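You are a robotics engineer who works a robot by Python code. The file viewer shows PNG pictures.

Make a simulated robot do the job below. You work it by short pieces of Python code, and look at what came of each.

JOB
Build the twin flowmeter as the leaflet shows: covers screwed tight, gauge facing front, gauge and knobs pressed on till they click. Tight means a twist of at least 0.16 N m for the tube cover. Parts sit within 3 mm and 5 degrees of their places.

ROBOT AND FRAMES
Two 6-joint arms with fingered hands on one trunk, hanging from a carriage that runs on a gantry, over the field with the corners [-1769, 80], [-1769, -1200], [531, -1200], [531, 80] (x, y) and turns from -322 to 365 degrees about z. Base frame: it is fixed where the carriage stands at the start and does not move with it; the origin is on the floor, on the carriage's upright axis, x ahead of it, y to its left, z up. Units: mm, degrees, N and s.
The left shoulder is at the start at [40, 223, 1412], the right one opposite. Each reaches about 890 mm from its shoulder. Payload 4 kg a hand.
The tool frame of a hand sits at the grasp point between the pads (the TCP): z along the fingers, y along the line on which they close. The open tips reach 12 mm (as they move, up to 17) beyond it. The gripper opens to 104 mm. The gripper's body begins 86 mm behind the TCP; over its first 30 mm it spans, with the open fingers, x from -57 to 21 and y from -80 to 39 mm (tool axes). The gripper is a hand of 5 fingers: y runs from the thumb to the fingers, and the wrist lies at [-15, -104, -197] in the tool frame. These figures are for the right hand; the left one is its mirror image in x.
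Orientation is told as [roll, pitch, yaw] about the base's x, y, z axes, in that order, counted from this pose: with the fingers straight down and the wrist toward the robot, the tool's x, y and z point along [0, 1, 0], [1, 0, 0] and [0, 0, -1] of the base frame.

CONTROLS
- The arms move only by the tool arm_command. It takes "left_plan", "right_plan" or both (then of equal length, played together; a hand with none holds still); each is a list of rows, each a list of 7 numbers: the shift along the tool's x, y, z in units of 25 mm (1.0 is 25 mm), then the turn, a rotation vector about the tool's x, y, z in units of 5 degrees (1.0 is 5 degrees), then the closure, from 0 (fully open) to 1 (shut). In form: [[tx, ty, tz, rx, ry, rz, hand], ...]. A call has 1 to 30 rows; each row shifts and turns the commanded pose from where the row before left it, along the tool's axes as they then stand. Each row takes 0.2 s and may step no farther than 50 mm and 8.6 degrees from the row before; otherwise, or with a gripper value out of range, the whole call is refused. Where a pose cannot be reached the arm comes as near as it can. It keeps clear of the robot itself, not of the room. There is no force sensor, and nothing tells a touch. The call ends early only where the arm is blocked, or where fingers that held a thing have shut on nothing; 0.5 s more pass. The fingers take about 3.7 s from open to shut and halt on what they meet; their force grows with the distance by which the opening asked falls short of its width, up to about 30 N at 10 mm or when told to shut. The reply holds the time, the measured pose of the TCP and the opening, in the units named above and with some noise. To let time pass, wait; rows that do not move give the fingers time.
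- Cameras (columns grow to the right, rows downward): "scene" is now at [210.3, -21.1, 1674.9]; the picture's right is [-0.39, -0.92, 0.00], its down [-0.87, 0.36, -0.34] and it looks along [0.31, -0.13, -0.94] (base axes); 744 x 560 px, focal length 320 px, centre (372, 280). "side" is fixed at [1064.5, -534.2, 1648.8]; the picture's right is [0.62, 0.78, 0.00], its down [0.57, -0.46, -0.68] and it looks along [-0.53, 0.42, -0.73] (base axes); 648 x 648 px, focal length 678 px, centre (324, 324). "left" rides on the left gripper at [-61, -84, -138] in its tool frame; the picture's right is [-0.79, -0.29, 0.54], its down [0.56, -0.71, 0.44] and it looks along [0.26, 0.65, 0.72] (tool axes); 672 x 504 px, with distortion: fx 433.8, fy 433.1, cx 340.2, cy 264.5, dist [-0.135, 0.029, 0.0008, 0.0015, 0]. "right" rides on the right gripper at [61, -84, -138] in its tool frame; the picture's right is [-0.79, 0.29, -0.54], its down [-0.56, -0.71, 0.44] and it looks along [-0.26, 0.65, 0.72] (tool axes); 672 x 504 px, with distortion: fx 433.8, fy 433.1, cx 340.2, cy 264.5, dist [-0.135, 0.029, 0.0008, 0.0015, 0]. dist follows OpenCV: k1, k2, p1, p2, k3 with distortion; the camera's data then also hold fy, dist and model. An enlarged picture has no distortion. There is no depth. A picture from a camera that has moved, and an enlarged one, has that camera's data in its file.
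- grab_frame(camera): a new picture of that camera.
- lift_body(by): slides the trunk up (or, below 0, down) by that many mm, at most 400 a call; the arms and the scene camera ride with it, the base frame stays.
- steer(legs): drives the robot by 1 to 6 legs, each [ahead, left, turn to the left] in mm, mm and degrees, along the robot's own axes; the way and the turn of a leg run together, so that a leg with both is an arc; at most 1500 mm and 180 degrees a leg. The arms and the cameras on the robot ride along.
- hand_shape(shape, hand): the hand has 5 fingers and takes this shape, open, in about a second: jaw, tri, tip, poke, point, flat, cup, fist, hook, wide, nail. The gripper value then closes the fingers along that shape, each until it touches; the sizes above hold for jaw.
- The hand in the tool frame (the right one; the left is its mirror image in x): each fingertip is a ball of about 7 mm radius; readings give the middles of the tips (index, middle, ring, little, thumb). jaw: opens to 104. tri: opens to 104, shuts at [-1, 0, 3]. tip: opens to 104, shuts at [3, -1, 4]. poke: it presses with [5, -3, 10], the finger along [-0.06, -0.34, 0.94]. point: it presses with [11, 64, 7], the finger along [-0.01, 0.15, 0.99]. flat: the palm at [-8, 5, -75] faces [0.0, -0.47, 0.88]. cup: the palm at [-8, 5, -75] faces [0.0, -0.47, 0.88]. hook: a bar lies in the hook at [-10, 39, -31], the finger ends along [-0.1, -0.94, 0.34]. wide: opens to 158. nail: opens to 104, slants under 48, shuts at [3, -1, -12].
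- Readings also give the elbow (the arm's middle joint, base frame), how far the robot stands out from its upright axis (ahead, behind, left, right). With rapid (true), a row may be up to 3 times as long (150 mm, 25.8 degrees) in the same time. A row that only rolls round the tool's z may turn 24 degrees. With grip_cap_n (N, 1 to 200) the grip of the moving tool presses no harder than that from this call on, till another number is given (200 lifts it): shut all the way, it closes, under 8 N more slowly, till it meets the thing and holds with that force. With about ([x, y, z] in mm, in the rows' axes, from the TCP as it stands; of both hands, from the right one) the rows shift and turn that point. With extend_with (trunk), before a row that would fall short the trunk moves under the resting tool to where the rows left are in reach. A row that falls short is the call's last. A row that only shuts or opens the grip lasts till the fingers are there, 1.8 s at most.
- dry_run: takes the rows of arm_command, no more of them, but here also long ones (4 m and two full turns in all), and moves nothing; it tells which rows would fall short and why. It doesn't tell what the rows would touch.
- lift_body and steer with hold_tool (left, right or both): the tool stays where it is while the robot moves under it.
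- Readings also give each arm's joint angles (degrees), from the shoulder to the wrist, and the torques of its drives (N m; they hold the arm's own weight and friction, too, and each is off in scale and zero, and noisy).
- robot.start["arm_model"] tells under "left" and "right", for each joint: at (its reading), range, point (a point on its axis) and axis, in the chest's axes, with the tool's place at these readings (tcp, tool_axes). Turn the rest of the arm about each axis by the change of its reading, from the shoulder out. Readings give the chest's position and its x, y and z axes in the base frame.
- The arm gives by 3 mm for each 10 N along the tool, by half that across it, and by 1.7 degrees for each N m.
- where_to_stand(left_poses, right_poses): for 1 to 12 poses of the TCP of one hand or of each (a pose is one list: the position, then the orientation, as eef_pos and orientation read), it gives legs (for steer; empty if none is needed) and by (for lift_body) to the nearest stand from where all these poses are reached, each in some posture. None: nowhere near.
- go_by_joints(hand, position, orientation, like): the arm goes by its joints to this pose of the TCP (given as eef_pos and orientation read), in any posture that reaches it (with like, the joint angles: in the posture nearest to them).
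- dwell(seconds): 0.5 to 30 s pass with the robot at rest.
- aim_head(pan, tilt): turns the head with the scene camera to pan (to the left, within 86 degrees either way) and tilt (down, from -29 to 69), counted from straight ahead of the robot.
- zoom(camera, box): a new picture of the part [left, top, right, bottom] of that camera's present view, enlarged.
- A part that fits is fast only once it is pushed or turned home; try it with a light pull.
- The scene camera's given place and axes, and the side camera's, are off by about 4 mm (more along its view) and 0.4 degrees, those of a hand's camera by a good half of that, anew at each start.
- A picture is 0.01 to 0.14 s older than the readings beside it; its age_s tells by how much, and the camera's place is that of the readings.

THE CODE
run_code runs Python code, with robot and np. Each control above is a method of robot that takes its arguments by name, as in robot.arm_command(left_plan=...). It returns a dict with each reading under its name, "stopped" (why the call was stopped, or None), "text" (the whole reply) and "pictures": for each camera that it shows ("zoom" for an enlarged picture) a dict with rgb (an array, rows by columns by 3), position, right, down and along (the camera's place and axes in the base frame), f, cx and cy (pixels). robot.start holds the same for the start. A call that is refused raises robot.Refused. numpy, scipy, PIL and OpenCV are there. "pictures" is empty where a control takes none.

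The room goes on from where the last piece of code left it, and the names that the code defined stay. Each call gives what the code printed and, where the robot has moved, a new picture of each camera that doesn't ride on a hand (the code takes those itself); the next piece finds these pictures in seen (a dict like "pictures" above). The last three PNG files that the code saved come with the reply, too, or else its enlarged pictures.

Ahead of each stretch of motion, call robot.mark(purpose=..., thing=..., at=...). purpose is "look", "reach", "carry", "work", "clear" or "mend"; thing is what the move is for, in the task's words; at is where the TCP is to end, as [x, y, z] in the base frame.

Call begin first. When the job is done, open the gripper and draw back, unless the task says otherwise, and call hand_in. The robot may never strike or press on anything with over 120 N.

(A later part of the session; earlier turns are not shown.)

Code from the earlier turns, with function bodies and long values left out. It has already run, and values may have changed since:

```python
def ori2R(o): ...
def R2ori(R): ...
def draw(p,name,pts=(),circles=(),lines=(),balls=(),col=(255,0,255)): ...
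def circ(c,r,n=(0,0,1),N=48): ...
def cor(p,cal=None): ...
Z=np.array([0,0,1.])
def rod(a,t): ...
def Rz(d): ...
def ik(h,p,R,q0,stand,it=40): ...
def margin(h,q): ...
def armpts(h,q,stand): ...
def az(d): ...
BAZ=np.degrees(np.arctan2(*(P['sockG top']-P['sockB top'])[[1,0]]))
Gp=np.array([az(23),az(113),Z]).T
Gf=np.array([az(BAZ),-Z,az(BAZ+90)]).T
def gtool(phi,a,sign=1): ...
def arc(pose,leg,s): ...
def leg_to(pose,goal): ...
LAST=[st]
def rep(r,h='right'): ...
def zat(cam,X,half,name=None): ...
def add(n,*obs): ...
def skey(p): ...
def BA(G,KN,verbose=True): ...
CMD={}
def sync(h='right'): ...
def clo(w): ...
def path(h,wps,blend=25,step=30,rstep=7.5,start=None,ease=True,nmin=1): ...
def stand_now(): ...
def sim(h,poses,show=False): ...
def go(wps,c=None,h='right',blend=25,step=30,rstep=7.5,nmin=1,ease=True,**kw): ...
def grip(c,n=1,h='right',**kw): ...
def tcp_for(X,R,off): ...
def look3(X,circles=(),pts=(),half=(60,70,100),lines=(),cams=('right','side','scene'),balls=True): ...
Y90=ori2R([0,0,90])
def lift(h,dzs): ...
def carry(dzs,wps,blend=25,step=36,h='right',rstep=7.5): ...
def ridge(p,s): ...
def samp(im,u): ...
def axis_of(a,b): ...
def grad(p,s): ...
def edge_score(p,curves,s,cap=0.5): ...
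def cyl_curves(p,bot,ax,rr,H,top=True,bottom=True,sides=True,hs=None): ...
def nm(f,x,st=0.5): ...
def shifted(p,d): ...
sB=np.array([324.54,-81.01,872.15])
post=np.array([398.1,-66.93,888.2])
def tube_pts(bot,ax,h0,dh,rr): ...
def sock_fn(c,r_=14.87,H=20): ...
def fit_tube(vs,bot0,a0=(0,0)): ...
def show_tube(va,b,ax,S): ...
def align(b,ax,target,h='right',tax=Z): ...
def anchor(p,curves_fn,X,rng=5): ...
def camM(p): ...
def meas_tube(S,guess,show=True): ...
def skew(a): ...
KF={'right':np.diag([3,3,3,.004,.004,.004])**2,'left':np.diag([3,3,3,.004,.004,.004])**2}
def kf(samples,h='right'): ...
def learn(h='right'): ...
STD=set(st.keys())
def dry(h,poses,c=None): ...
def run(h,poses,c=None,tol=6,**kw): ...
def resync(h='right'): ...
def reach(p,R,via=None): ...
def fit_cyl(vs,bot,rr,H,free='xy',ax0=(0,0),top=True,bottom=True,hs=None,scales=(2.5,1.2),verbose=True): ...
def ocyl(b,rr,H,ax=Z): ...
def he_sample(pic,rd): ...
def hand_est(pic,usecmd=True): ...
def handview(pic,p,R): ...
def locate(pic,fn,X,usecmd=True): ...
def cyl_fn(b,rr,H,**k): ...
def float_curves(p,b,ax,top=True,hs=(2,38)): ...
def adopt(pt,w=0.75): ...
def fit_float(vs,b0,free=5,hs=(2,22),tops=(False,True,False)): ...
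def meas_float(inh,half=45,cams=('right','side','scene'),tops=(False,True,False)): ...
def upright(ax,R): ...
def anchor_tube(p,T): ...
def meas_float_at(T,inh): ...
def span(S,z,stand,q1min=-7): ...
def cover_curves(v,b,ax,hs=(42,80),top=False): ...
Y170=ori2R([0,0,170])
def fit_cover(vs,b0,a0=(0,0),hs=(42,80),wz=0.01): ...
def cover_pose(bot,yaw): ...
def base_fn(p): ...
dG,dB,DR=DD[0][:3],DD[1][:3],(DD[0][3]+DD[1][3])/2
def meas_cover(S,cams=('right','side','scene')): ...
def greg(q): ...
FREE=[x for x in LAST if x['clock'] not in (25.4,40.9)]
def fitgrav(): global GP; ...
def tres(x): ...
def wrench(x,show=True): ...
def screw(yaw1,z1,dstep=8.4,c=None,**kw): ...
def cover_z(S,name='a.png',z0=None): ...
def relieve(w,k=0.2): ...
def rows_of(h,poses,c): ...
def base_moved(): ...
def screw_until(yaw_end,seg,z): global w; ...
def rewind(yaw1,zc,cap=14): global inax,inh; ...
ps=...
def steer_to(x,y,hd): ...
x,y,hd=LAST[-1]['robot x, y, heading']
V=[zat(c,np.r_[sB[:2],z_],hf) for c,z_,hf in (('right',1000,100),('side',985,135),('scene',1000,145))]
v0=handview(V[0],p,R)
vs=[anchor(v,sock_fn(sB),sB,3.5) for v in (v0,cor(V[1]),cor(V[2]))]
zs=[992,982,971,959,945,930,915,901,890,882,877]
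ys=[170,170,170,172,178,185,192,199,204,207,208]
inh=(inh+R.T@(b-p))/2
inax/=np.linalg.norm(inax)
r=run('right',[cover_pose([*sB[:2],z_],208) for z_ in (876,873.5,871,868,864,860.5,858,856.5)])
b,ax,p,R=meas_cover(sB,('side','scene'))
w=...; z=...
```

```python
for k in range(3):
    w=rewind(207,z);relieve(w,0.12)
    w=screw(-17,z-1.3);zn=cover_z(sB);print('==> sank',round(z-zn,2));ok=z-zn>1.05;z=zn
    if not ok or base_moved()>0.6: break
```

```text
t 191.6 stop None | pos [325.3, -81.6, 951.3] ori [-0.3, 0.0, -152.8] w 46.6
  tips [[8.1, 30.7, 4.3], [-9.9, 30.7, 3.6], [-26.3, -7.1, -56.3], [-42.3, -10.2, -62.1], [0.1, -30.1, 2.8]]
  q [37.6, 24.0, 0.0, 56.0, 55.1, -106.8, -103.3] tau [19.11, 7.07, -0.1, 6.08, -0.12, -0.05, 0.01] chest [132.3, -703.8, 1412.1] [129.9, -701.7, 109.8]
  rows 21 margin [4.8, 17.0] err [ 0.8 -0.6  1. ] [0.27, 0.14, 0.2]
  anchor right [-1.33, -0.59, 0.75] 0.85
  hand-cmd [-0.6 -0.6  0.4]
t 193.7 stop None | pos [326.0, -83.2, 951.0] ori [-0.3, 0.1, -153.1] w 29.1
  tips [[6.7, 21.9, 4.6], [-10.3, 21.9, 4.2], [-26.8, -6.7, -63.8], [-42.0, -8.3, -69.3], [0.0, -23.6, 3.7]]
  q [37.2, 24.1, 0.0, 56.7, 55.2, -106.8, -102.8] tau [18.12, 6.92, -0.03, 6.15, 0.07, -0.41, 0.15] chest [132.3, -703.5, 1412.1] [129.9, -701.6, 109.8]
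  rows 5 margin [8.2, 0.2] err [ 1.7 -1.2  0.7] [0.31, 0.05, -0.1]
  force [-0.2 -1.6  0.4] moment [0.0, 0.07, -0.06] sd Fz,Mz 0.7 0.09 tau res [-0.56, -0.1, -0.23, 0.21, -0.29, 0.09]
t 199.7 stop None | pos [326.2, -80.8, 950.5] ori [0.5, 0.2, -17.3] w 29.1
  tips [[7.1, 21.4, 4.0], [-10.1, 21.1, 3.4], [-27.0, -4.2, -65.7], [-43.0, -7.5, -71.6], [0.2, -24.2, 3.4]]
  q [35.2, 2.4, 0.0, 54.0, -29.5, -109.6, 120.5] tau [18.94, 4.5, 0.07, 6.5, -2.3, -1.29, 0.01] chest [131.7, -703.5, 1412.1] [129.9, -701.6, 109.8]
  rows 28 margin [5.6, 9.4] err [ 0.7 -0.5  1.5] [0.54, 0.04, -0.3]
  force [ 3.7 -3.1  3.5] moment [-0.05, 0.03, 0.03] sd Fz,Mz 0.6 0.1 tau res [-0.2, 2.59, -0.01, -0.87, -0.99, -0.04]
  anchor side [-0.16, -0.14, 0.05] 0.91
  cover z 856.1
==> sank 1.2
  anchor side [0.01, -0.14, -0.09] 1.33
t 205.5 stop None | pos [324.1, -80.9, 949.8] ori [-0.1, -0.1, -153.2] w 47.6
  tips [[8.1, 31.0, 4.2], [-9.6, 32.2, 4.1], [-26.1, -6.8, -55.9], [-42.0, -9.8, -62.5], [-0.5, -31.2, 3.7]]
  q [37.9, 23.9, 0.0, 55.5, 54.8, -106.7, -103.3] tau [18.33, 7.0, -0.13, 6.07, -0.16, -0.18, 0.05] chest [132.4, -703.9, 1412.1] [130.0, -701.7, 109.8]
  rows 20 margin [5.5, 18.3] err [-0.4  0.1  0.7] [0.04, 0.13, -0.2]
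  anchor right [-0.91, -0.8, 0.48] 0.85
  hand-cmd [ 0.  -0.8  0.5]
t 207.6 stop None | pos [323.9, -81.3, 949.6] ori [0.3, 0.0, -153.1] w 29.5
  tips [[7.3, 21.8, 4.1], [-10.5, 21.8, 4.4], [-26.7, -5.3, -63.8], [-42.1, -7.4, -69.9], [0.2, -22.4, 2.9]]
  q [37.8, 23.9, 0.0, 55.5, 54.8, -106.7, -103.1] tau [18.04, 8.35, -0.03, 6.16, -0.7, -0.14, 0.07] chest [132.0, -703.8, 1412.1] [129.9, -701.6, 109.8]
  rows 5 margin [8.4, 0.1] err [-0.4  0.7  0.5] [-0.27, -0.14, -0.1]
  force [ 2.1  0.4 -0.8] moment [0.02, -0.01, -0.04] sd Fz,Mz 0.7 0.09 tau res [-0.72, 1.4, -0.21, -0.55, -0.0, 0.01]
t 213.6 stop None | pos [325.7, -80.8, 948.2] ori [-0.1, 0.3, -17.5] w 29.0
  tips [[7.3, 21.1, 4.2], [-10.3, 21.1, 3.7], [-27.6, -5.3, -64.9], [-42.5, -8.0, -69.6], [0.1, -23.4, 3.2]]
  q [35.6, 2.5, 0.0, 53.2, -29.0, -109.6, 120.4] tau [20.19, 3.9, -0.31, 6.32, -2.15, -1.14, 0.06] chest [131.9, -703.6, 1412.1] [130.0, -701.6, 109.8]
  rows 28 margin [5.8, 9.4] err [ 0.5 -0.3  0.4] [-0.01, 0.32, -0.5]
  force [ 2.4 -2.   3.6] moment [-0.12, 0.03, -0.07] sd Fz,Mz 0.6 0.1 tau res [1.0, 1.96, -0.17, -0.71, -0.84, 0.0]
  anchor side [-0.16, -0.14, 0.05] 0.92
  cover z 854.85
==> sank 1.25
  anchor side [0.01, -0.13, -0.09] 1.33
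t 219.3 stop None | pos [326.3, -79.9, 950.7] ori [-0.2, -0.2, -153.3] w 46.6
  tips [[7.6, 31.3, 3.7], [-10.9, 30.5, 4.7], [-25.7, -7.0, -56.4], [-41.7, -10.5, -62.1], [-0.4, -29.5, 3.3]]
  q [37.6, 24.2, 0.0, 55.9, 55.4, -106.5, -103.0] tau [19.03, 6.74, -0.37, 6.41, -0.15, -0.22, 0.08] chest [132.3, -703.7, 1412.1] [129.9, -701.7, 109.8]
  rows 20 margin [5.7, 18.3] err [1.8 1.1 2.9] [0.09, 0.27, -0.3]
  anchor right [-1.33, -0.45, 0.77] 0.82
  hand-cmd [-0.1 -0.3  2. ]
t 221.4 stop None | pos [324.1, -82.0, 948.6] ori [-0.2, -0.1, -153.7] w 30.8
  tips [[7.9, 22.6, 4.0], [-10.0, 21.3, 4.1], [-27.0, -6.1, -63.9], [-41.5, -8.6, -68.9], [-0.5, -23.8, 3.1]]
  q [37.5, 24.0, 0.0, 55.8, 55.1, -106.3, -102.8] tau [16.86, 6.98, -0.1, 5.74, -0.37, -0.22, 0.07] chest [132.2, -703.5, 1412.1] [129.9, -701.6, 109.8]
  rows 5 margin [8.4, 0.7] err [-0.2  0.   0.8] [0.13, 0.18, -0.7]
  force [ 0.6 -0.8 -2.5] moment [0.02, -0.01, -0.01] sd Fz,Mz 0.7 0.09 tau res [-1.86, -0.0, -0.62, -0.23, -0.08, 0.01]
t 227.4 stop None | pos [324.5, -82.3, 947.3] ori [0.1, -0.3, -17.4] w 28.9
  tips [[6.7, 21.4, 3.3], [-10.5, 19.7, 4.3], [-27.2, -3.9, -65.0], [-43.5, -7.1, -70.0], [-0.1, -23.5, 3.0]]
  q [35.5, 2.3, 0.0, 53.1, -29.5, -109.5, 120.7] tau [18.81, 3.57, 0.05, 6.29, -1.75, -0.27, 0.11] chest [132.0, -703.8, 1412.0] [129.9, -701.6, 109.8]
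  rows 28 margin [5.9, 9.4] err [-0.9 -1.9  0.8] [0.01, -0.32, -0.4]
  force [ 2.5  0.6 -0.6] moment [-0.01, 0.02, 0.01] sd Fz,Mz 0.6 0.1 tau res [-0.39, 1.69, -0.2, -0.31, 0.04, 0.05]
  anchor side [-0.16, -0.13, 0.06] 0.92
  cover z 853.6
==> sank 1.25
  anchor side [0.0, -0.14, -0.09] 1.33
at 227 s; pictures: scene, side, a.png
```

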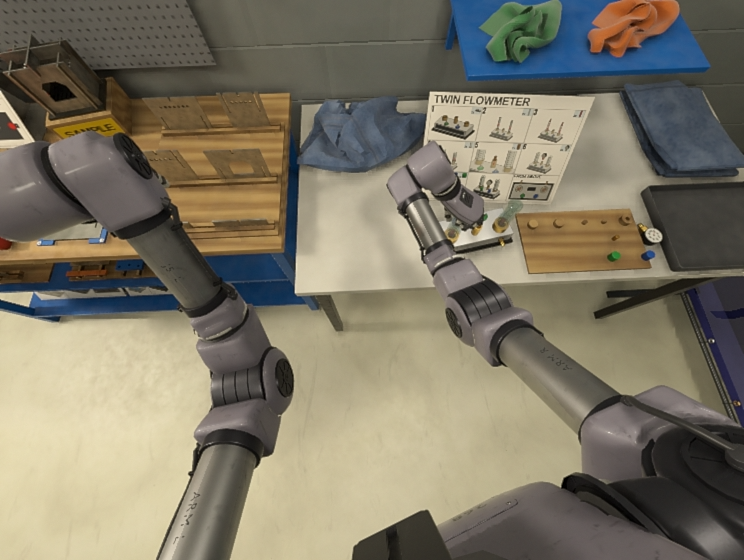

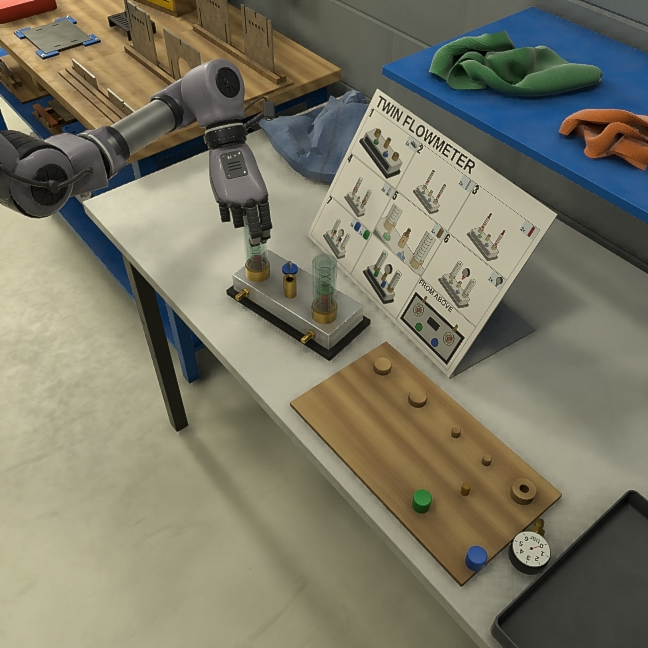

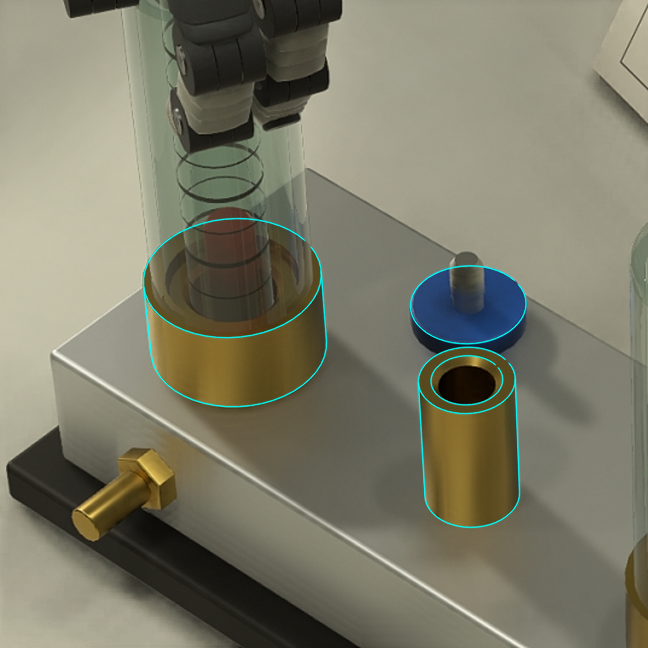

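```python
w=rewind(207,z);relieve(w,0.12)
w=screw(32,z-1.0);z=cover_z(sB)
z=screw_until(-17,24.5,z)
```

```text
t 233.0 stop None | pos [324.2, -82.9, 947.3] ori [0.1, 0.1, -153.4] w 50.5
  tips [[7.6, 31.7, 3.9], [-9.8, 32.1, 3.4], [-25.6, -6.6, -55.7], [-42.0, -9.8, -61.0], [0.1, -33.2, 3.0]]
  q [37.7, 23.8, 0.0, 55.4, 54.6, -106.2, -103.1] tau [18.16, 7.53, -0.02, 6.37, -0.04, -0.18, 0.04] chest [132.3, -703.8, 1412.1] [130.0, -701.7, 109.8]
  rows 20 margin [5.9, 18.3] err [-0.3 -1.9  0.7] [-0.04, -0.13, -0.4]
  anchor right [-0.76, 0.47, 0.49] 0.8
  hand-cmd [-0.7  0.2  0.9]
t 235.4 stop None | pos [324.6, -82.3, 948.9] ori [0.2, 0.0, -153.5] w 29.0
  tips [[6.9, 21.7, 3.5], [-10.5, 22.3, 4.1], [-26.9, -4.4, -64.9], [-43.0, -8.1, -70.0], [-0.6, -23.3, 3.0]]
  q [37.6, 23.9, 0.0, 55.5, 54.8, -106.1, -103.0] tau [17.87, 8.43, -0.06, 6.0, -0.55, -0.18, -0.04] chest [132.0, -703.8, 1412.1] [129.9, -701.6, 109.8]
  rows 5 margin [8.7, 0.6] err [ 0.3 -0.3  2.3] [-0.18, -0.09, -0.5]
  force [ 2.1  0.3 -1.1] moment [0.02, 0.08, 0.06] sd Fz,Mz 0.7 0.09 tau res [-0.84, 1.46, -0.36, -0.41, -0.04, -0.1]
t 240.2 stop None | pos [323.6, -79.6, 946.7] ori [0.2, 0.1, 31.7] w 27.2
  tips [[6.3, 20.5, 3.3], [-10.0, 20.6, 4.2], [-27.2, -3.6, -66.8], [-43.0, -6.3, -70.5], [-1.1, -24.2, 2.8]]
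  q [18.9, 2.6, 0.0, 78.6, -33.4, -88.5, 75.8] tau [15.57, 4.13, -0.01, 7.21, -2.57, -0.57, 0.11] chest [131.7, -703.6, 1412.0] [129.9, -701.6, 109.8]
  rows 22 margin [10.8, 9.5] err [-0.9  0.4  1.1] [0.12, 0.19, -0.3]
  force [ 2.9 -2.4  3.4] moment [-0.06, -0.13, -0.26] sd Fz,Mz 0.7 0.09 tau res [0.43, 1.81, 0.15, -1.07, -0.81, 0.06]
  anchor side [-0.17, -0.14, 0.06] 0.93
  cover z 852.65
t 241.5 stop None | pos [324.1, -79.2, 946.7] ori [0.3, -0.4, 7.8] w 27.4
  tips [[6.3, 20.5, 3.3], [-10.0, 20.6, 4.2], [-27.2, -3.6, -66.8], [-43.0, -6.3, -70.5], [-2.9, -24.3, 2.6]]
  q [26.6, 1.5, 0.0, 66.6, -35.7, -99.3, 97.2] tau [17.24, 3.23, -0.38, 7.23, -2.42, -1.24, 0.34] chest [131.9, -703.5, 1412.1] [129.9, -701.6, 109.8]
  rows 4 margin [15.5, 7.1] err [-0.4  0.7  1.2] [0.35, -0.36, 0.3]
  force [ 1.8 -3.8  4.4] moment [-0.0, -0.07, -0.47] sd Fz,Mz 0.7 0.1 tau res [0.13, 1.35, 0.44, -0.91, -1.21, 0.28]
  anchor side [-0.16, -0.14, 0.06] 0.91
  cover z 852.55
==> hand turned 24, cover about 18, twist -0.47
  anchor side [0.0, -0.14, -0.09] 1.31
at 241 s; pictures: scene, side, a.png
```

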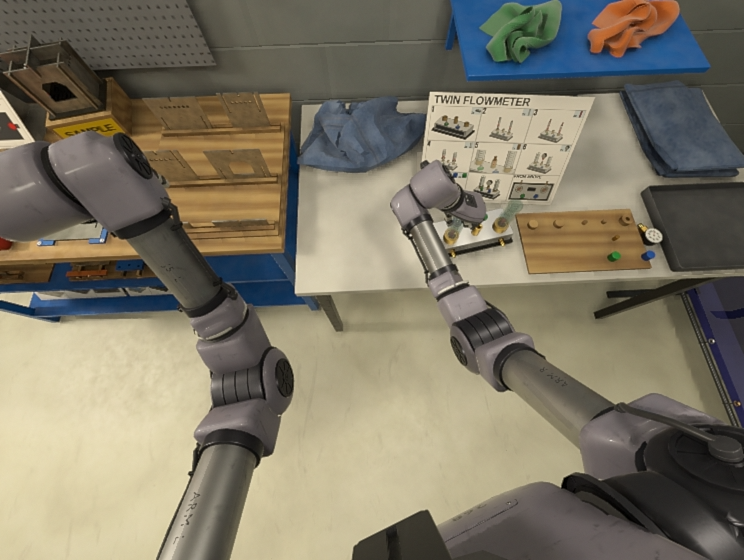

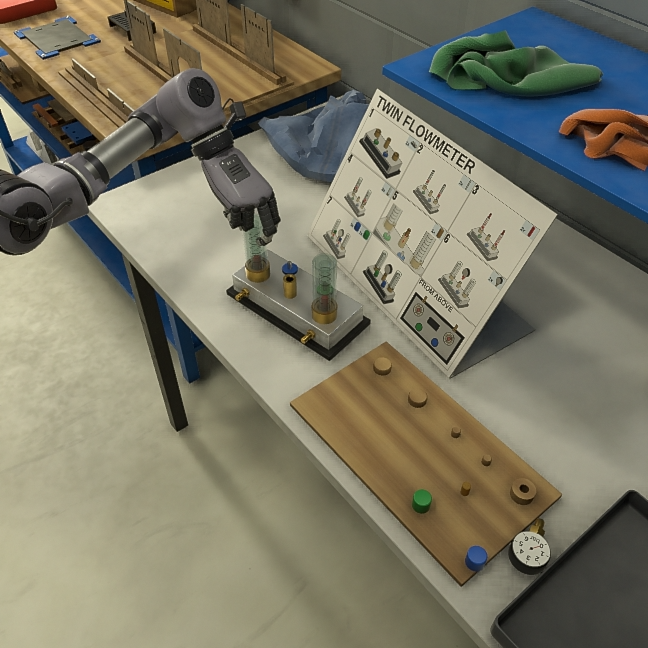

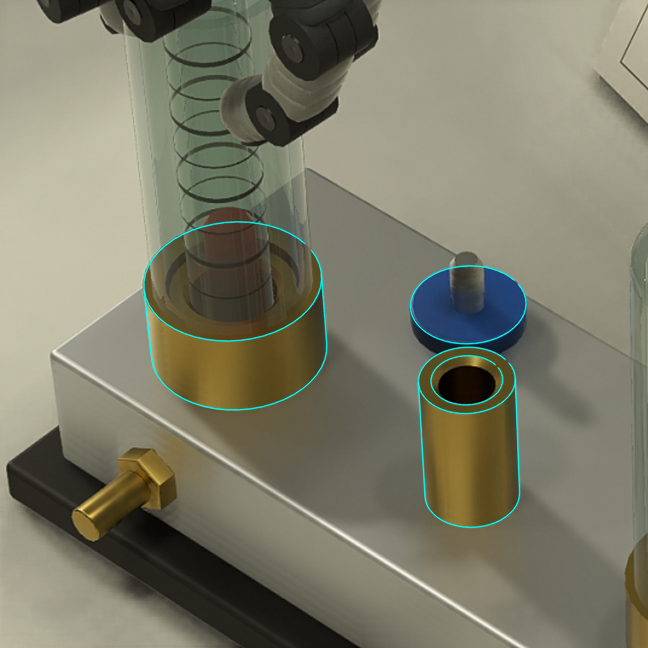

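```python
GC=np.array([936.4,-89.4,814.5])
FRONT=az(BAZ+90)
PIN=np.array([4.2,-1.2,3.5]);SK=rod(Z,np.radians(7.6))   # pinch centre and skew of the pinch line in the tool frame
def gauge_tool(azp,a): return gtool(azp-23,a)@SK
def gauge_poses(azp,a,dn=3.5):
    T=gauge_tool(azp,a);Rp=Gp@T;Rf=Gf@T
    return (GC+dn*Z-Rp@PIN,Rp),(np.r_[post[:2],926]+dn*FRONT-Rf@PIN,Rf)
(pp,Rp),(pf,Rf)=gauge_poses(70,20)
print('check pinch line',Rp@np.array([8.4,63,0])/63.6,az(70),R2ori(Rp),R2ori(Rf),'wrist',pf+Rf@[-15,-104,-197])
res=[]
for hd in (100,110,120):
  for x in (280,320,360,400,440):
    for y in (-700,-660,-620,-580):
        stand=(x,y,1412,hd);ms=[];qs=[]
        for p_,R_ in [((*post[:2],900),ori2R([0,0,138])),((*post[:2],1010),ori2R([0,0,138])),((826,-90,830),Y90),((826,-90,900),Y90),(pp,Rp),(pp+80*Z,Rp)]:
            q,ok=ik('right',p_,R_,[10,35,0,80,30,-50,0],stand);qs.append(q)
            ms.append(min(margin('right',q),q[1]+8,68-q[1],-q[5]-8,q[3]-25) if ok else -99)
        res.append((min(ms),stand,np.array(ms),qs))
res.sort(key=lambda r:-r[0])
for r_ in res[:8]: print(round(r_[0],1),*r_[1:3],r_[3][4])
res.sort(key=lambda r:-min(r[2][:4]))
for r_ in res[:4]: print(round(r_[0],1),*r_[1:3],r_[3][4])
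```

```text
check pinch line [ 0.3  0.9 -0. ] [0.3 0.9 0. ] [19.8  2.6 62.9] [-72.3  39.8   7.5] wrist [ 345.3  116.4 1052.6]
4.4 (400, -660, 1412, 110) [ 5.2  4.4 24.7 16.7 16.1  7.3] [ -4.   48.2   0.   51.   74.  -24.1   9.3]
2.6 (400, -700, 1412, 110) [ 7.3  7.  26.8 21.   2.6 12.1] [ 17.3  45.6   0.   27.6  80.4 -29.9 -13.2]
1.5 (440, -700, 1412, 110) [ 2.7  1.5 29.5 25.6 18.7 14. ] [  3.7  43.4   0.   49.3  60.4 -26.7  16.3]
1.0 (400, -620, 1412, 110) [ 2.7  1.  21.6 12.1 10.2  2.2] [-17.1  50.4   0.   61.8  69.9 -18.2  21.5]
0.7 (360, -620, 1412, 110) [ 8.8  8.9 17.6  7.3 15.2  0.7] [ -9.4  52.6   0.   48.1  94.2 -23.2  -6.2]
0.1 (400, -700, 1412, 120) [19.3 22.4 14.9  4.6 10.3  0.1] [ -5.4  53.6   0.   35.3 103.4 -23.5 -12.3]
-0.9 (320, -580, 1412, 100) [ 1.3 -0.9 24.9 15.4 10.   8.6] [ 10.4  47.5   0.   35.   88.8 -34.1 -22.2]
-1.0 (440, -700, 1412, 120) [13.9 15.4 19.2  8.4  7.6 -1. ] [-16.8  51.6   0.   54.5  72.7 -15.6  25.5]
-99 (320, -700, 1412, 110) [ 17.5  19.9  23.7  14.4 -99.  -99. ] [ 31.4  47.7   0.    3.9  98.2 -41.4 -41.9]
-99 (280, -700, 1412, 110) [ 23.1  27.   13.7  12.5 -99.  -99. ] [ 29.   48.6   0.    5.  100.2 -47.3 -40.8]
-99 (360, -700, 1412, 110) [ 12.3  13.2  24.6  17.2 -99.   11.4] [ 31.5  46.8   0.    5.5  94.6 -36.3 -38.9]
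-99 (360, -660, 1412, 110) [ 10.7  11.4  21.6  12.4 -99.    6. ] [ 13.9  49.4   0.   23.5  95.  -32.  -25.6]
at 241 s; pictures: none, as the robot has not moved
```

```python
def heading(r): a=r['chest axes'][0];return np.degrees(np.arctan2(a[1],a[0]))
def stand_now(): return tuple(LAST[-1]['chest position'])+(heading(LAST[-1]),)
def steer_to(x,y,hd):
    r0=LAST[-1];pose=(*r0['chest position'][:2],heading(r0));r=rep(robot.steer(legs=[leg_to(pose,(x,y,hd))]))
    print('  extra',{k:r[k] for k in r if k not in STD})
    D=Rz(heading(r)-pose[2])
    for h in CMD:
        CMD[h][0]=np.array(r['chest position'])+D@(CMD[h][0]-np.array(r0['chest position']));CMD[h][1]=D@CMD[h][1];KF[h]=KF[h]+np.diag([2,2,1.5,.001,.001,.003])**2;learn(h)
    if r['stopped']: raise Exception('steer stopped')
    return r
robot.mark(purpose='clear',thing='second tube cover',at=[324,-80,1002])
r=run('right',lift('right',[0,0,0,0,9,30,56]),clo(53));learn();FREE.append(r);fitgrav();wrench(r)
FL=np.array([824.5,-90.1,811.5]);OFT=[2.0,-2.0,0];g=tcp_for(FL+19*Z,Y90,OFT)
robot.mark(purpose='reach',thing='filter',at=[float(v) for v in g])
r=steer_to(400,-672,112)
r=rep(robot.hand_shape(shape='tip',hand='right'));CMD['right'][2]=0
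HM1=[cor(zat(c,CMD['right'][0]+50*Z,130)) for c in ('side','scene')];HM1r=r
r=go([(g+90*Z+[-20,5,0],Y90),(g+50*Z,None),(g+25*Z,None)],blend=[30,15],step=26,rstep=8,c=clo(24));learn();FREE.append(r)
def filt_curves(p,b,ax=Z,top=True,hs=(2,18)):
    cs=cyl_curves(p,b+1.0*ax,ax,5.95,18,top=top,hs=hs)
    return cs
pic=zat('right',FL+20*Z,45);pt,Rt,va=locate(pic,lambda p:filt_curves(p,FL),FL+15*Z);he_sample(pic,r)
print('hand',pt,'cmd',CMD['right'][0],'filter in tool',Rt.T@(FL+20*Z-pt))
bl=[(pt+Rt@np.array(t),7) for t in np.array(LAST[-1]['right_fingertips'])]
draw(va,'a.png',lines=filt_curves(va,FL),balls=[bl[0],bl[4]])
HM2=[cor(zat(c,pt+35*Z,hf)) for c,hf in (('side',100),('scene',125))];HM2p=(pt,Rt)
for v,n in zip(HM2,'bc'): draw(v,n+'.png',lines=filt_curves(v,FL),balls=bl)
```

```text
t 244.4 stop None | pos [324.1, -79.1, 1002.2] ori [0.1, -0.2, 7.4] w 52.6
  tips [[8.8, 33.2, 4.1], [-9.7, 33.2, 4.1], [-26.1, -7.4, -55.1], [-42.5, -10.0, -61.8], [-0.3, -35.1, 2.9]]
  q [28.5, 1.7, 0.0, 74.0, -36.7, -107.1, 91.8] tau [18.05, 2.17, 0.01, 6.48, -1.47, 0.06, 0.04] chest [132.3, -703.7, 1412.1] [129.9, -701.6, 109.8]
  rows 7 margin [8.0, 3.4] err [-0.4  0.8  0.7] [0.13, -0.19, -0.1]
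  force [0.2 0.5 0.1] moment [-0.07, 0.02, -0.01] sd Fz,Mz 0.6 0.1 tau res [0.49, 0.29, -0.2, -0.0, 0.02, -0.02]
t 246.5 stop None | pos [564.3, -43.6, 1001.9] ori [0.0, -0.2, 9.5] w 52.6
  tips [[8.8, 33.2, 4.1], [-9.7, 33.2, 4.1], [-26.1, -7.4, -55.1], [-42.5, -10.0, -61.8], [-0.3, -35.1, 2.9]]
  q [28.6, 1.7, 0.0, 73.9, -36.7, -107.1, 91.8] tau [17.27, 2.47, -0.2, 6.33, -1.4, 0.09, 0.0] chest [394.0, -673.9, 1412.1] [396.4, -674.9, 112.2]
  extra {}
t 247.4 stop None | pos [564.6, -43.6, 1001.8] ori [0.0, -0.2, 9.5] w 98.8
  tips [[10.8, 58.6, 2.8], [-10.5, -3.6, -45.4], [-26.1, -7.4, -55.1], [-42.5, -10.0, -61.8], [-0.2, -59.0, 2.2]]
  q [28.6, 1.7, 0.0, 73.9, -36.7, -107.1, 91.8] tau [17.34, 1.49, -0.02, 6.61, -1.45, 0.04, 0.05] chest [394.4, -673.9, 1412.1] [397.0, -671.2, 111.6]
t 250.9 stop None | pos [826.9, -87.9, 856.5] ori [-0.3, 0.0, 90.1] w 22.5
  tips [[7.1, 17.5, 4.1], [-10.1, -4.0, -46.8], [-26.1, -7.4, -55.1], [-42.3, -9.8, -61.4], [0.0, -20.0, 2.6]]
  q [-14.1, 45.6, 0.0, 79.1, 33.0, -33.1, 23.5] tau [6.08, 13.98, 0.07, 3.95, -1.02, 0.62, 0.01] chest [394.4, -673.9, 1412.1] [397.0, -671.2, 111.6]
  rows 15 margin [10.0, 9.6] err [0.4 0.2 1. ] [0.0, -0.3, 0.1]
  anchor right [-0.77, 0.03, -0.25] 0.71
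hand [826.5 -87.8 855.8] cmd [826.8 -87.9 856.1] filter in tool [ 2.1 -2.3 24.3]
at 251 s; pictures: scene, side, a.png, b.png, c.png
```

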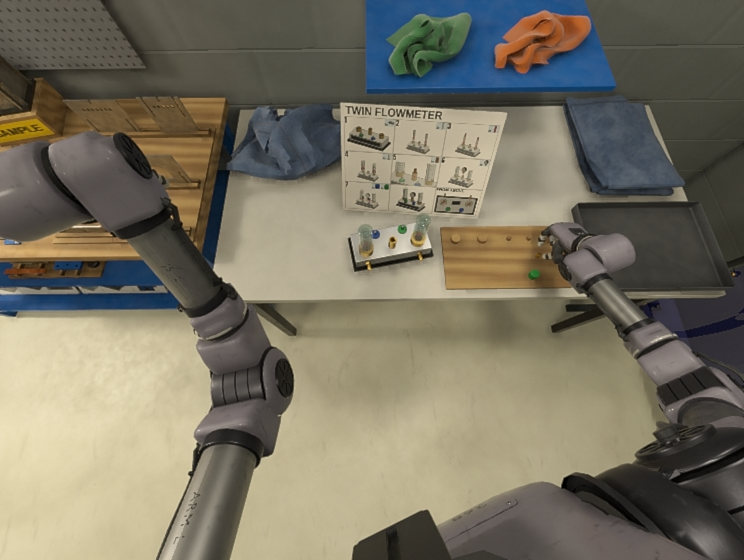

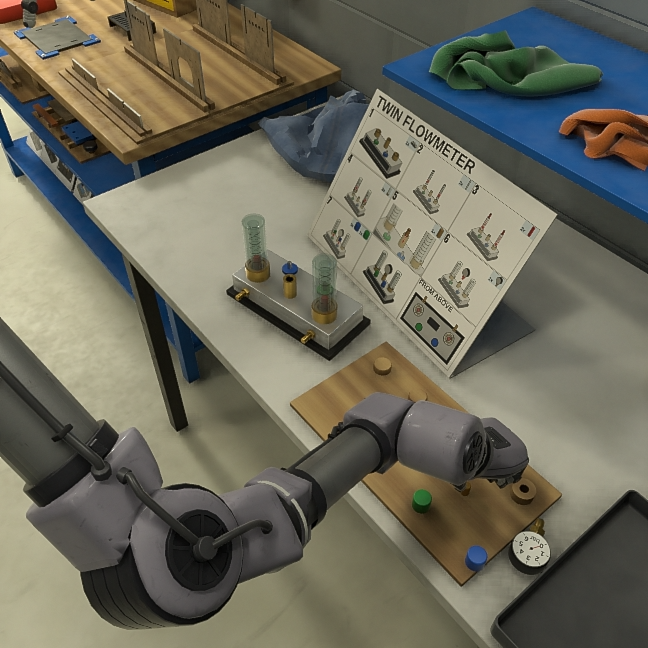

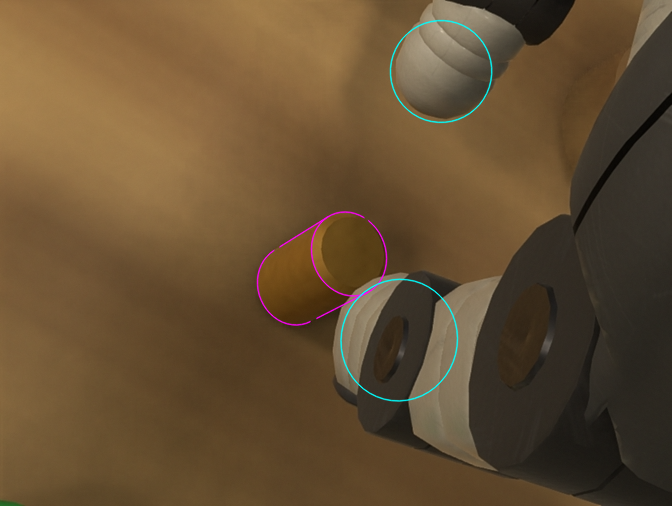

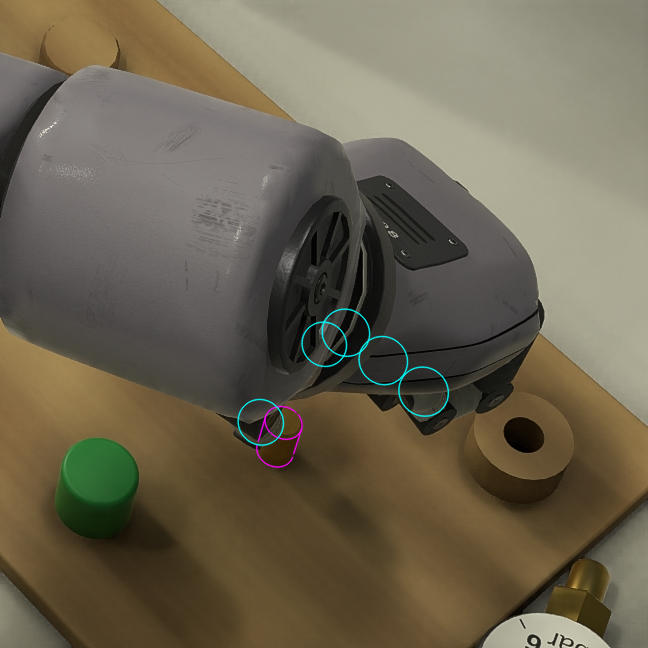

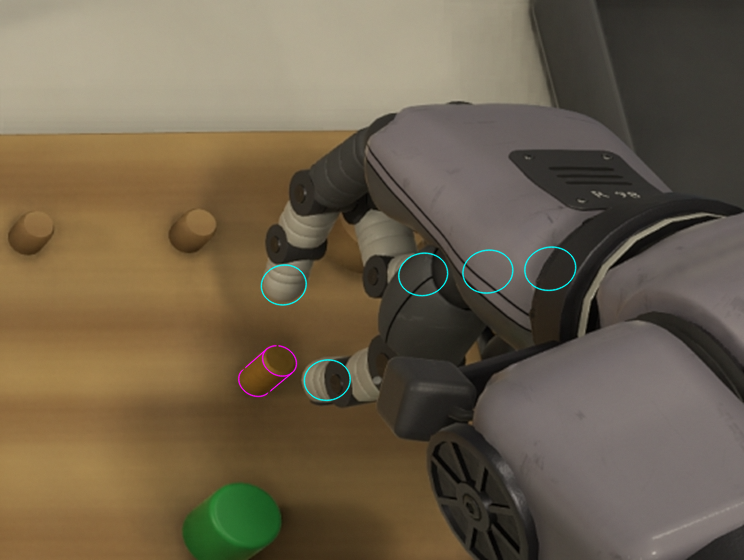

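```python
adopt(pt);g=tcp_for(FL+18.6*Z,Y90,OFT)
r=go([(g,Y90)],step=9)
pic=zat('right',FL+15*Z,45);pt,Rt,va=locate(pic,lambda p:filt_curves(p,FL),FL+15*Z)
off=Rt.T@(FL+20*Z-pt);print('filter top in tool',off)
def fit_part(vs,curves,b0,wz=0.02,tilt=True,wt=0.0005):
    best=None
    for d in ((0,0),(1.5,0),(-1.5,0),(0,1.5),(0,-1.5)):
        x=np.r_[b0+[*d,0],0,0]
        for s in (2.5,1.2): x,f=nm(lambda x:-sum(edge_score(v,curves(v,x[:3],axis_of(*x[3:])),s) for v in vs)+wz*(x[2]-b0[2])**2+wt*(x[3]**2+x[4]**2),x,0.6)
        if best is None or f<best[0]: best=(f,x)
    f,x=best;print('part bottom',np.round(x[:3],2).tolist(),'tilt',np.round(x[3:],1).tolist(),round(-f/len(vs),2));return x[:3],axis_of(*x[3:])
if np.linalg.norm(off[:2]-OFT[:2])<2.5:
    adopt(pt,0.6)
    r=go([(g,Y90)],c=1.0,nmin=7,grip_cap_n=6)
    V=[zat(c,FL+12*Z,40) for c in ('right','scene')]
    p,R=hand_est(V[0]);vs=[handview(V[0],p,R),cor(V[1])]
    b,ax=fit_part(vs,filt_curves,FL,wz=0.2);inh=R.T@(b-p);print('in hand',inh)
    for v,n in zip(vs,'ab'): draw(v,n+'.png',lines=filt_curves(v,b,ax),col=(0,255,255))
```

```text
t 252.3 stop None | pos [826.8, -87.8, 831.8] ori [-0.3, 0.0, 90.1] w 22.5
  tips [[7.1, 17.5, 4.1], [-10.1, -4.0, -46.8], [-26.1, -7.4, -55.1], [-42.3, -9.8, -61.4], [0.0, -20.0, 2.6]]
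  q [-10.7, 42.1, 0.0, 73.5, 33.7, -31.3, 18.0] tau [6.07, 13.82, 0.04, 4.42, -0.92, 0.86, 0.02] chest [394.4, -673.9, 1412.1] [397.0, -671.2, 111.6]
  rows 5 margin [52.6, 1.6] err [0.3 0.3 1.7] [0.0, -0.3, 0.1]
  anchor right [-0.12, 0.29, 0.12] 0.78
filter top in tool [ 2.5 -2.3 -0.4]
t 254.8 stop None | pos [828.4, -87.8, 831.3] ori [-0.3, -0.1, 90.1] w 6.1
  tips [[6.9, 9.6, 4.1], [-9.8, -1.3, -58.7], [-27.4, -3.9, -65.2], [-42.8, -7.8, -69.9], [-0.8, -11.7, 3.6]]
  q [-10.5, 42.0, 0.0, 73.0, 34.0, -31.1, 17.5] tau [5.02, 14.4, 0.01, 3.6, -0.87, 0.54, -0.05] chest [394.4, -673.8, 1412.1] [397.0, -671.2, 111.6]
  rows 7 margin [55.6, 0.7] err [1.9 0.3 1.2] [0.1, -0.3, 0.1]
part bottom [825.62, -89.93, 811.35] tilt [0.6, 2.5] 0.6
in hand [ 2.3 -1.9 19.3]
at 255 s; pictures: scene, side, a.png, b.png
```

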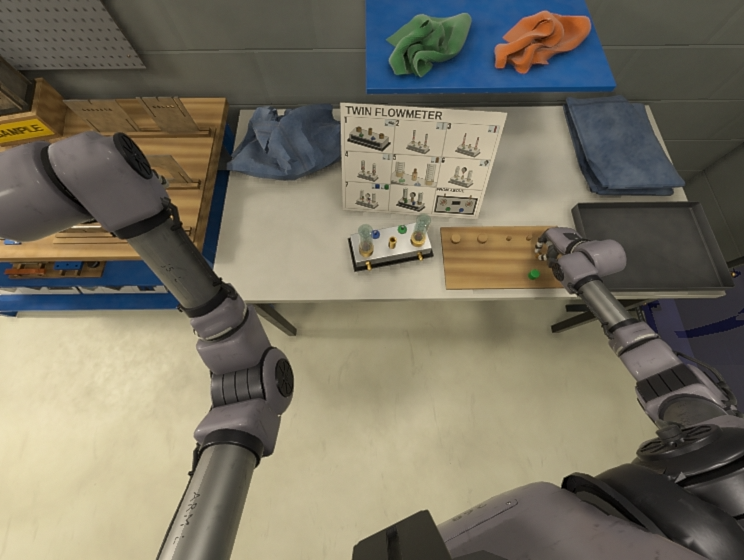

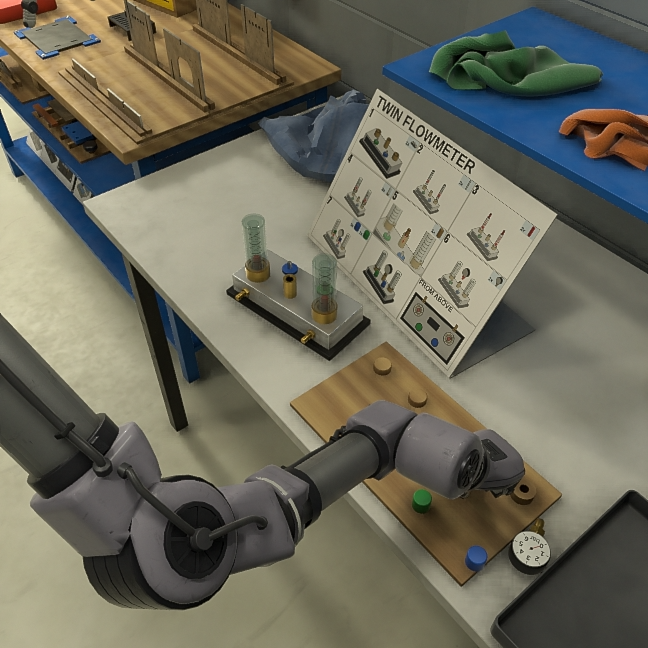

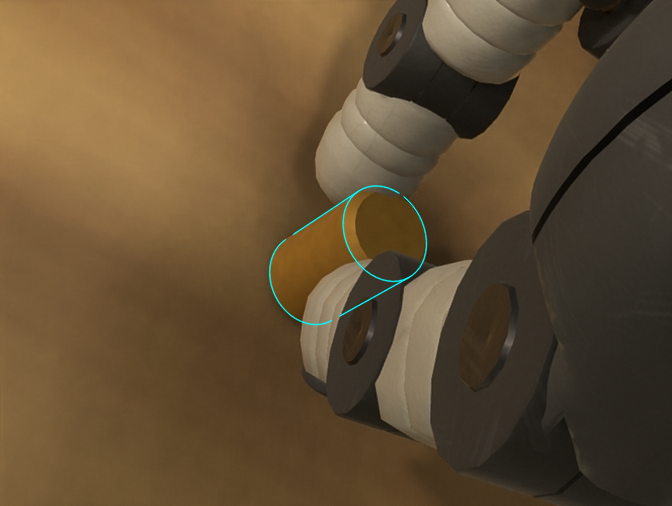

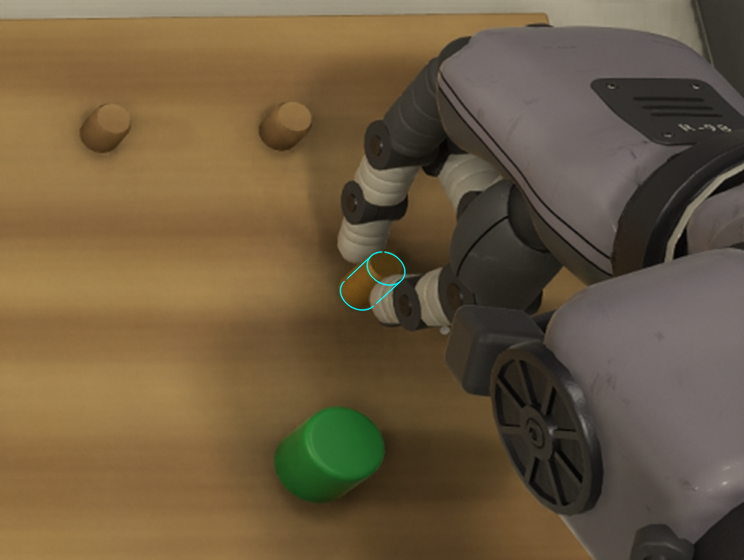

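```python
robot.mark(purpose='carry',thing='filter',at=[float(post[0]),float(post[1]),900])
Y138=ori2R([0,0,138]);hv=tcp_for(post+42*Z,Y138,inh)
ps=carry([5,16,32],[((790,-85,905),None),((545,-70,1012),ori2R([0,0,120])),(hv+62*Z,Y138),(hv,None)],[25,60,30],step=36)
r=run('right',ps);learn();FREE.append(r)
pic=zat('right',post+20*Z,90);pt,Rt,va=locate(pic,base_fn,post);he_sample(pic,r)
bl=[(pt+Rt@np.array(t),7) for t in np.array(LAST[-1]['right_fingertips'])]
HM3=[cor(zat(c,pt+25*Z,hf)) for c,hf in (('side',115),('scene',140))];HM3p=(pt,Rt)
for v,n in zip([va]+HM3,'abc'): draw(v,n+'.png',lines=filt_curves(v,pt+Rt@inh),balls=bl if n!='a' else ())
```

```text
t 259.0 stop None | pos [398.5, -61.6, 948.8] ori [0.0, 0.2, 137.6] w 6.8
  tips [[6.9, 9.6, 4.1], [-9.8, -1.3, -58.7], [-26.7, -3.8, -64.5], [-42.9, -6.9, -70.0], [0.0, -13.2, 2.0]]
  q [17.6, 0.9, 0.0, 90.9, 16.6, -75.0, -25.3] tau [14.85, 0.64, 0.12, 7.84, -0.58, 0.76, 0.05] chest [394.4, -674.0, 1412.1] [397.0, -671.2, 111.6]
  rows 19 margin [24.0, 6.8] err [ 0.3  2.4 -0.7] [-0.13, -0.15, -0.4]
  anchor right [-1.12, 1.38, 0.79] 1.31
at 259 s; pictures: scene, side, a.png, b.png, c.png
```

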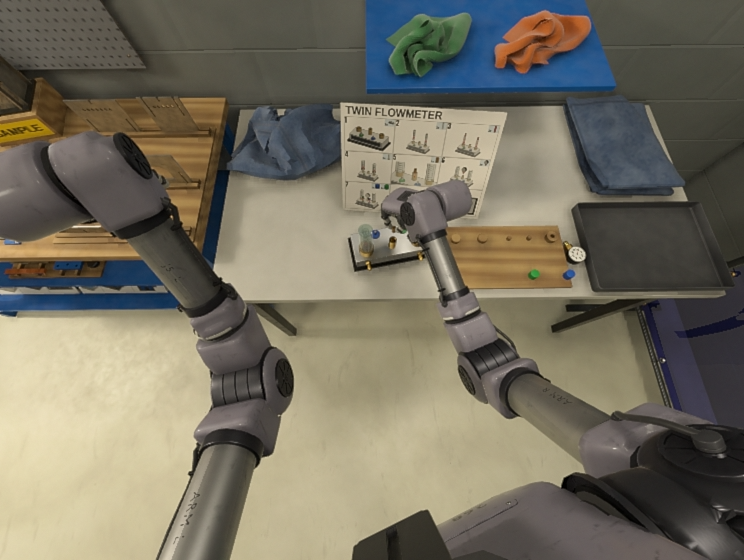

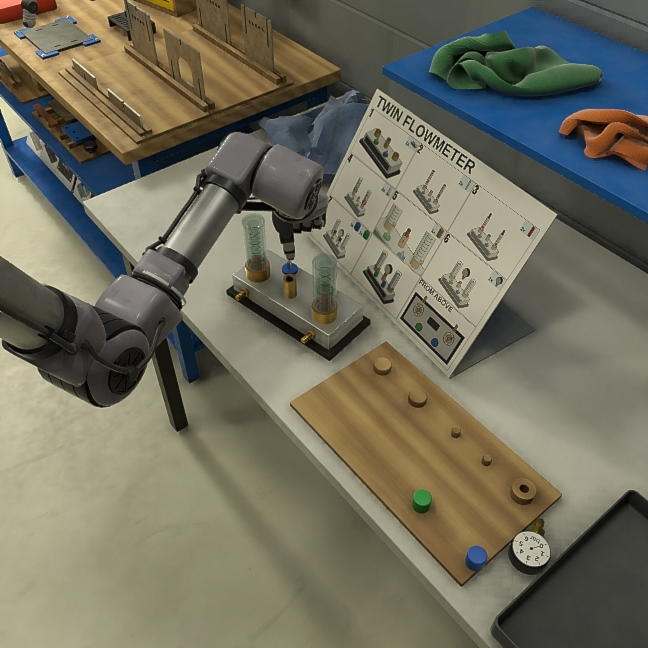

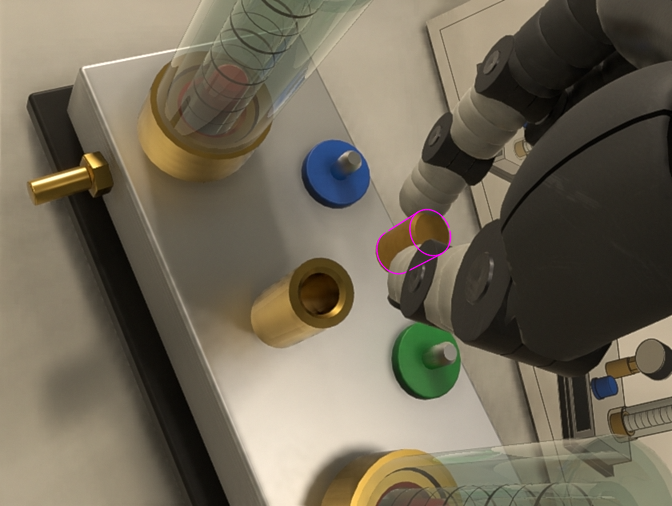

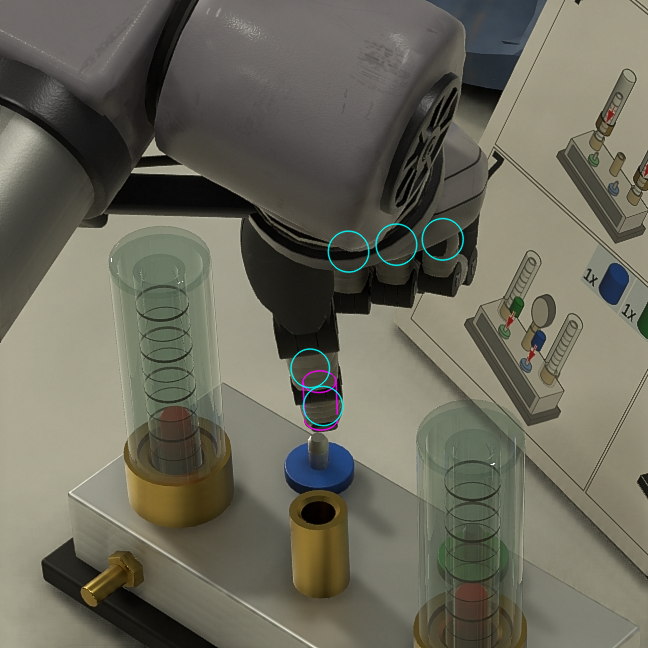

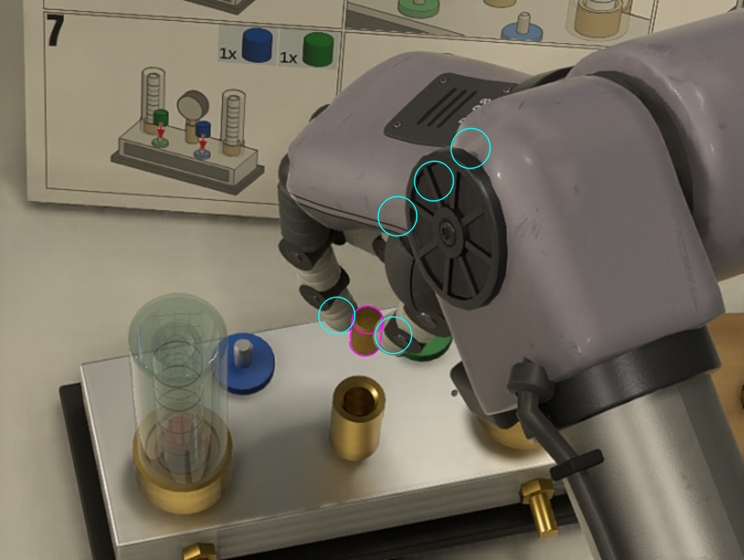

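```python
adopt(pt,0.8)
r=go([(tcp_for(post+4*Z,Y138,inh),Y138)],step=11);wrench(r)
def post_fn(p): return cyl_curves(p,post-36*Z,Z,10.94,36)+[circ(dB,DR)]
def meas_filter():
    V=[zat(c,post,hf) for c,hf in (('right',50),('scene',60),('side',60))]
    p,R=hand_est(V[0]);v0=handview(V[0],p,R);vs=[anchor(v,post_fn,post,3) for v in (v0,cor(V[1]),cor(V[2]))]
    p=p+vs[0]['position']-v0['position'];print('by hand pose',p+R@inh-post)
    b,ax=fit_part(vs[:2],filt_curves,p+R@inh,wz=0.05);print('offset',b-post)
    for v,n in zip(vs,'abc'): draw(v,n+'.png',lines=filt_curves(v,b,ax)+post_fn(v),col=(0,255,255),balls=[(p+R@[-0.3,-12.5,3],7)] if n=='c' else ())
    return b,ax
b,ax=meas_filter()
```

```text
t 260.5 stop None | pos [400.2, -65.8, 912.1] ori [-0.1, 0.1, 138.1] w 6.8
  tips [[6.9, 9.6, 4.1], [-9.8, -1.3, -58.7], [-26.7, -3.8, -64.5], [-42.9, -6.9, -70.0], [-0.4, -12.0, 3.5]]
  q [16.0, 0.9, 0.0, 86.3, 17.4, -69.2, -27.7] tau [14.82, 0.44, 0.18, 7.88, -0.64, 0.63, 0.05] chest [394.4, -673.9, 1412.1] [397.0, -671.2, 111.6]
  rows 5 margin [23.9, 1.7] err [ 2.  -1.8  0.6] [0.01, -0.14, 0.1]
  force [-0.1 -0.7  0.7] moment [0.06, -0.08, -0.04] sd Fz,Mz 0.8 0.1 tau res [-0.03, -0.48, 0.27, -0.07, -0.04, -0.01]
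  anchor right [-0.05, 0.32, 0.2] 0.87
  anchor scene [0.15, -0.37, -0.17] 1.1
  anchor side [-0.11, -0.07, 0.05] 1.02
by hand pose [ 1.1 -0.8  4.1]
part bottom [399.42, -68.26, 892.49] tilt [-0.5, 1.3] 1.01
offset [ 1.3 -1.3  4.3]
at 260 s; pictures: scene, side, a.png, b.png, c.png
```

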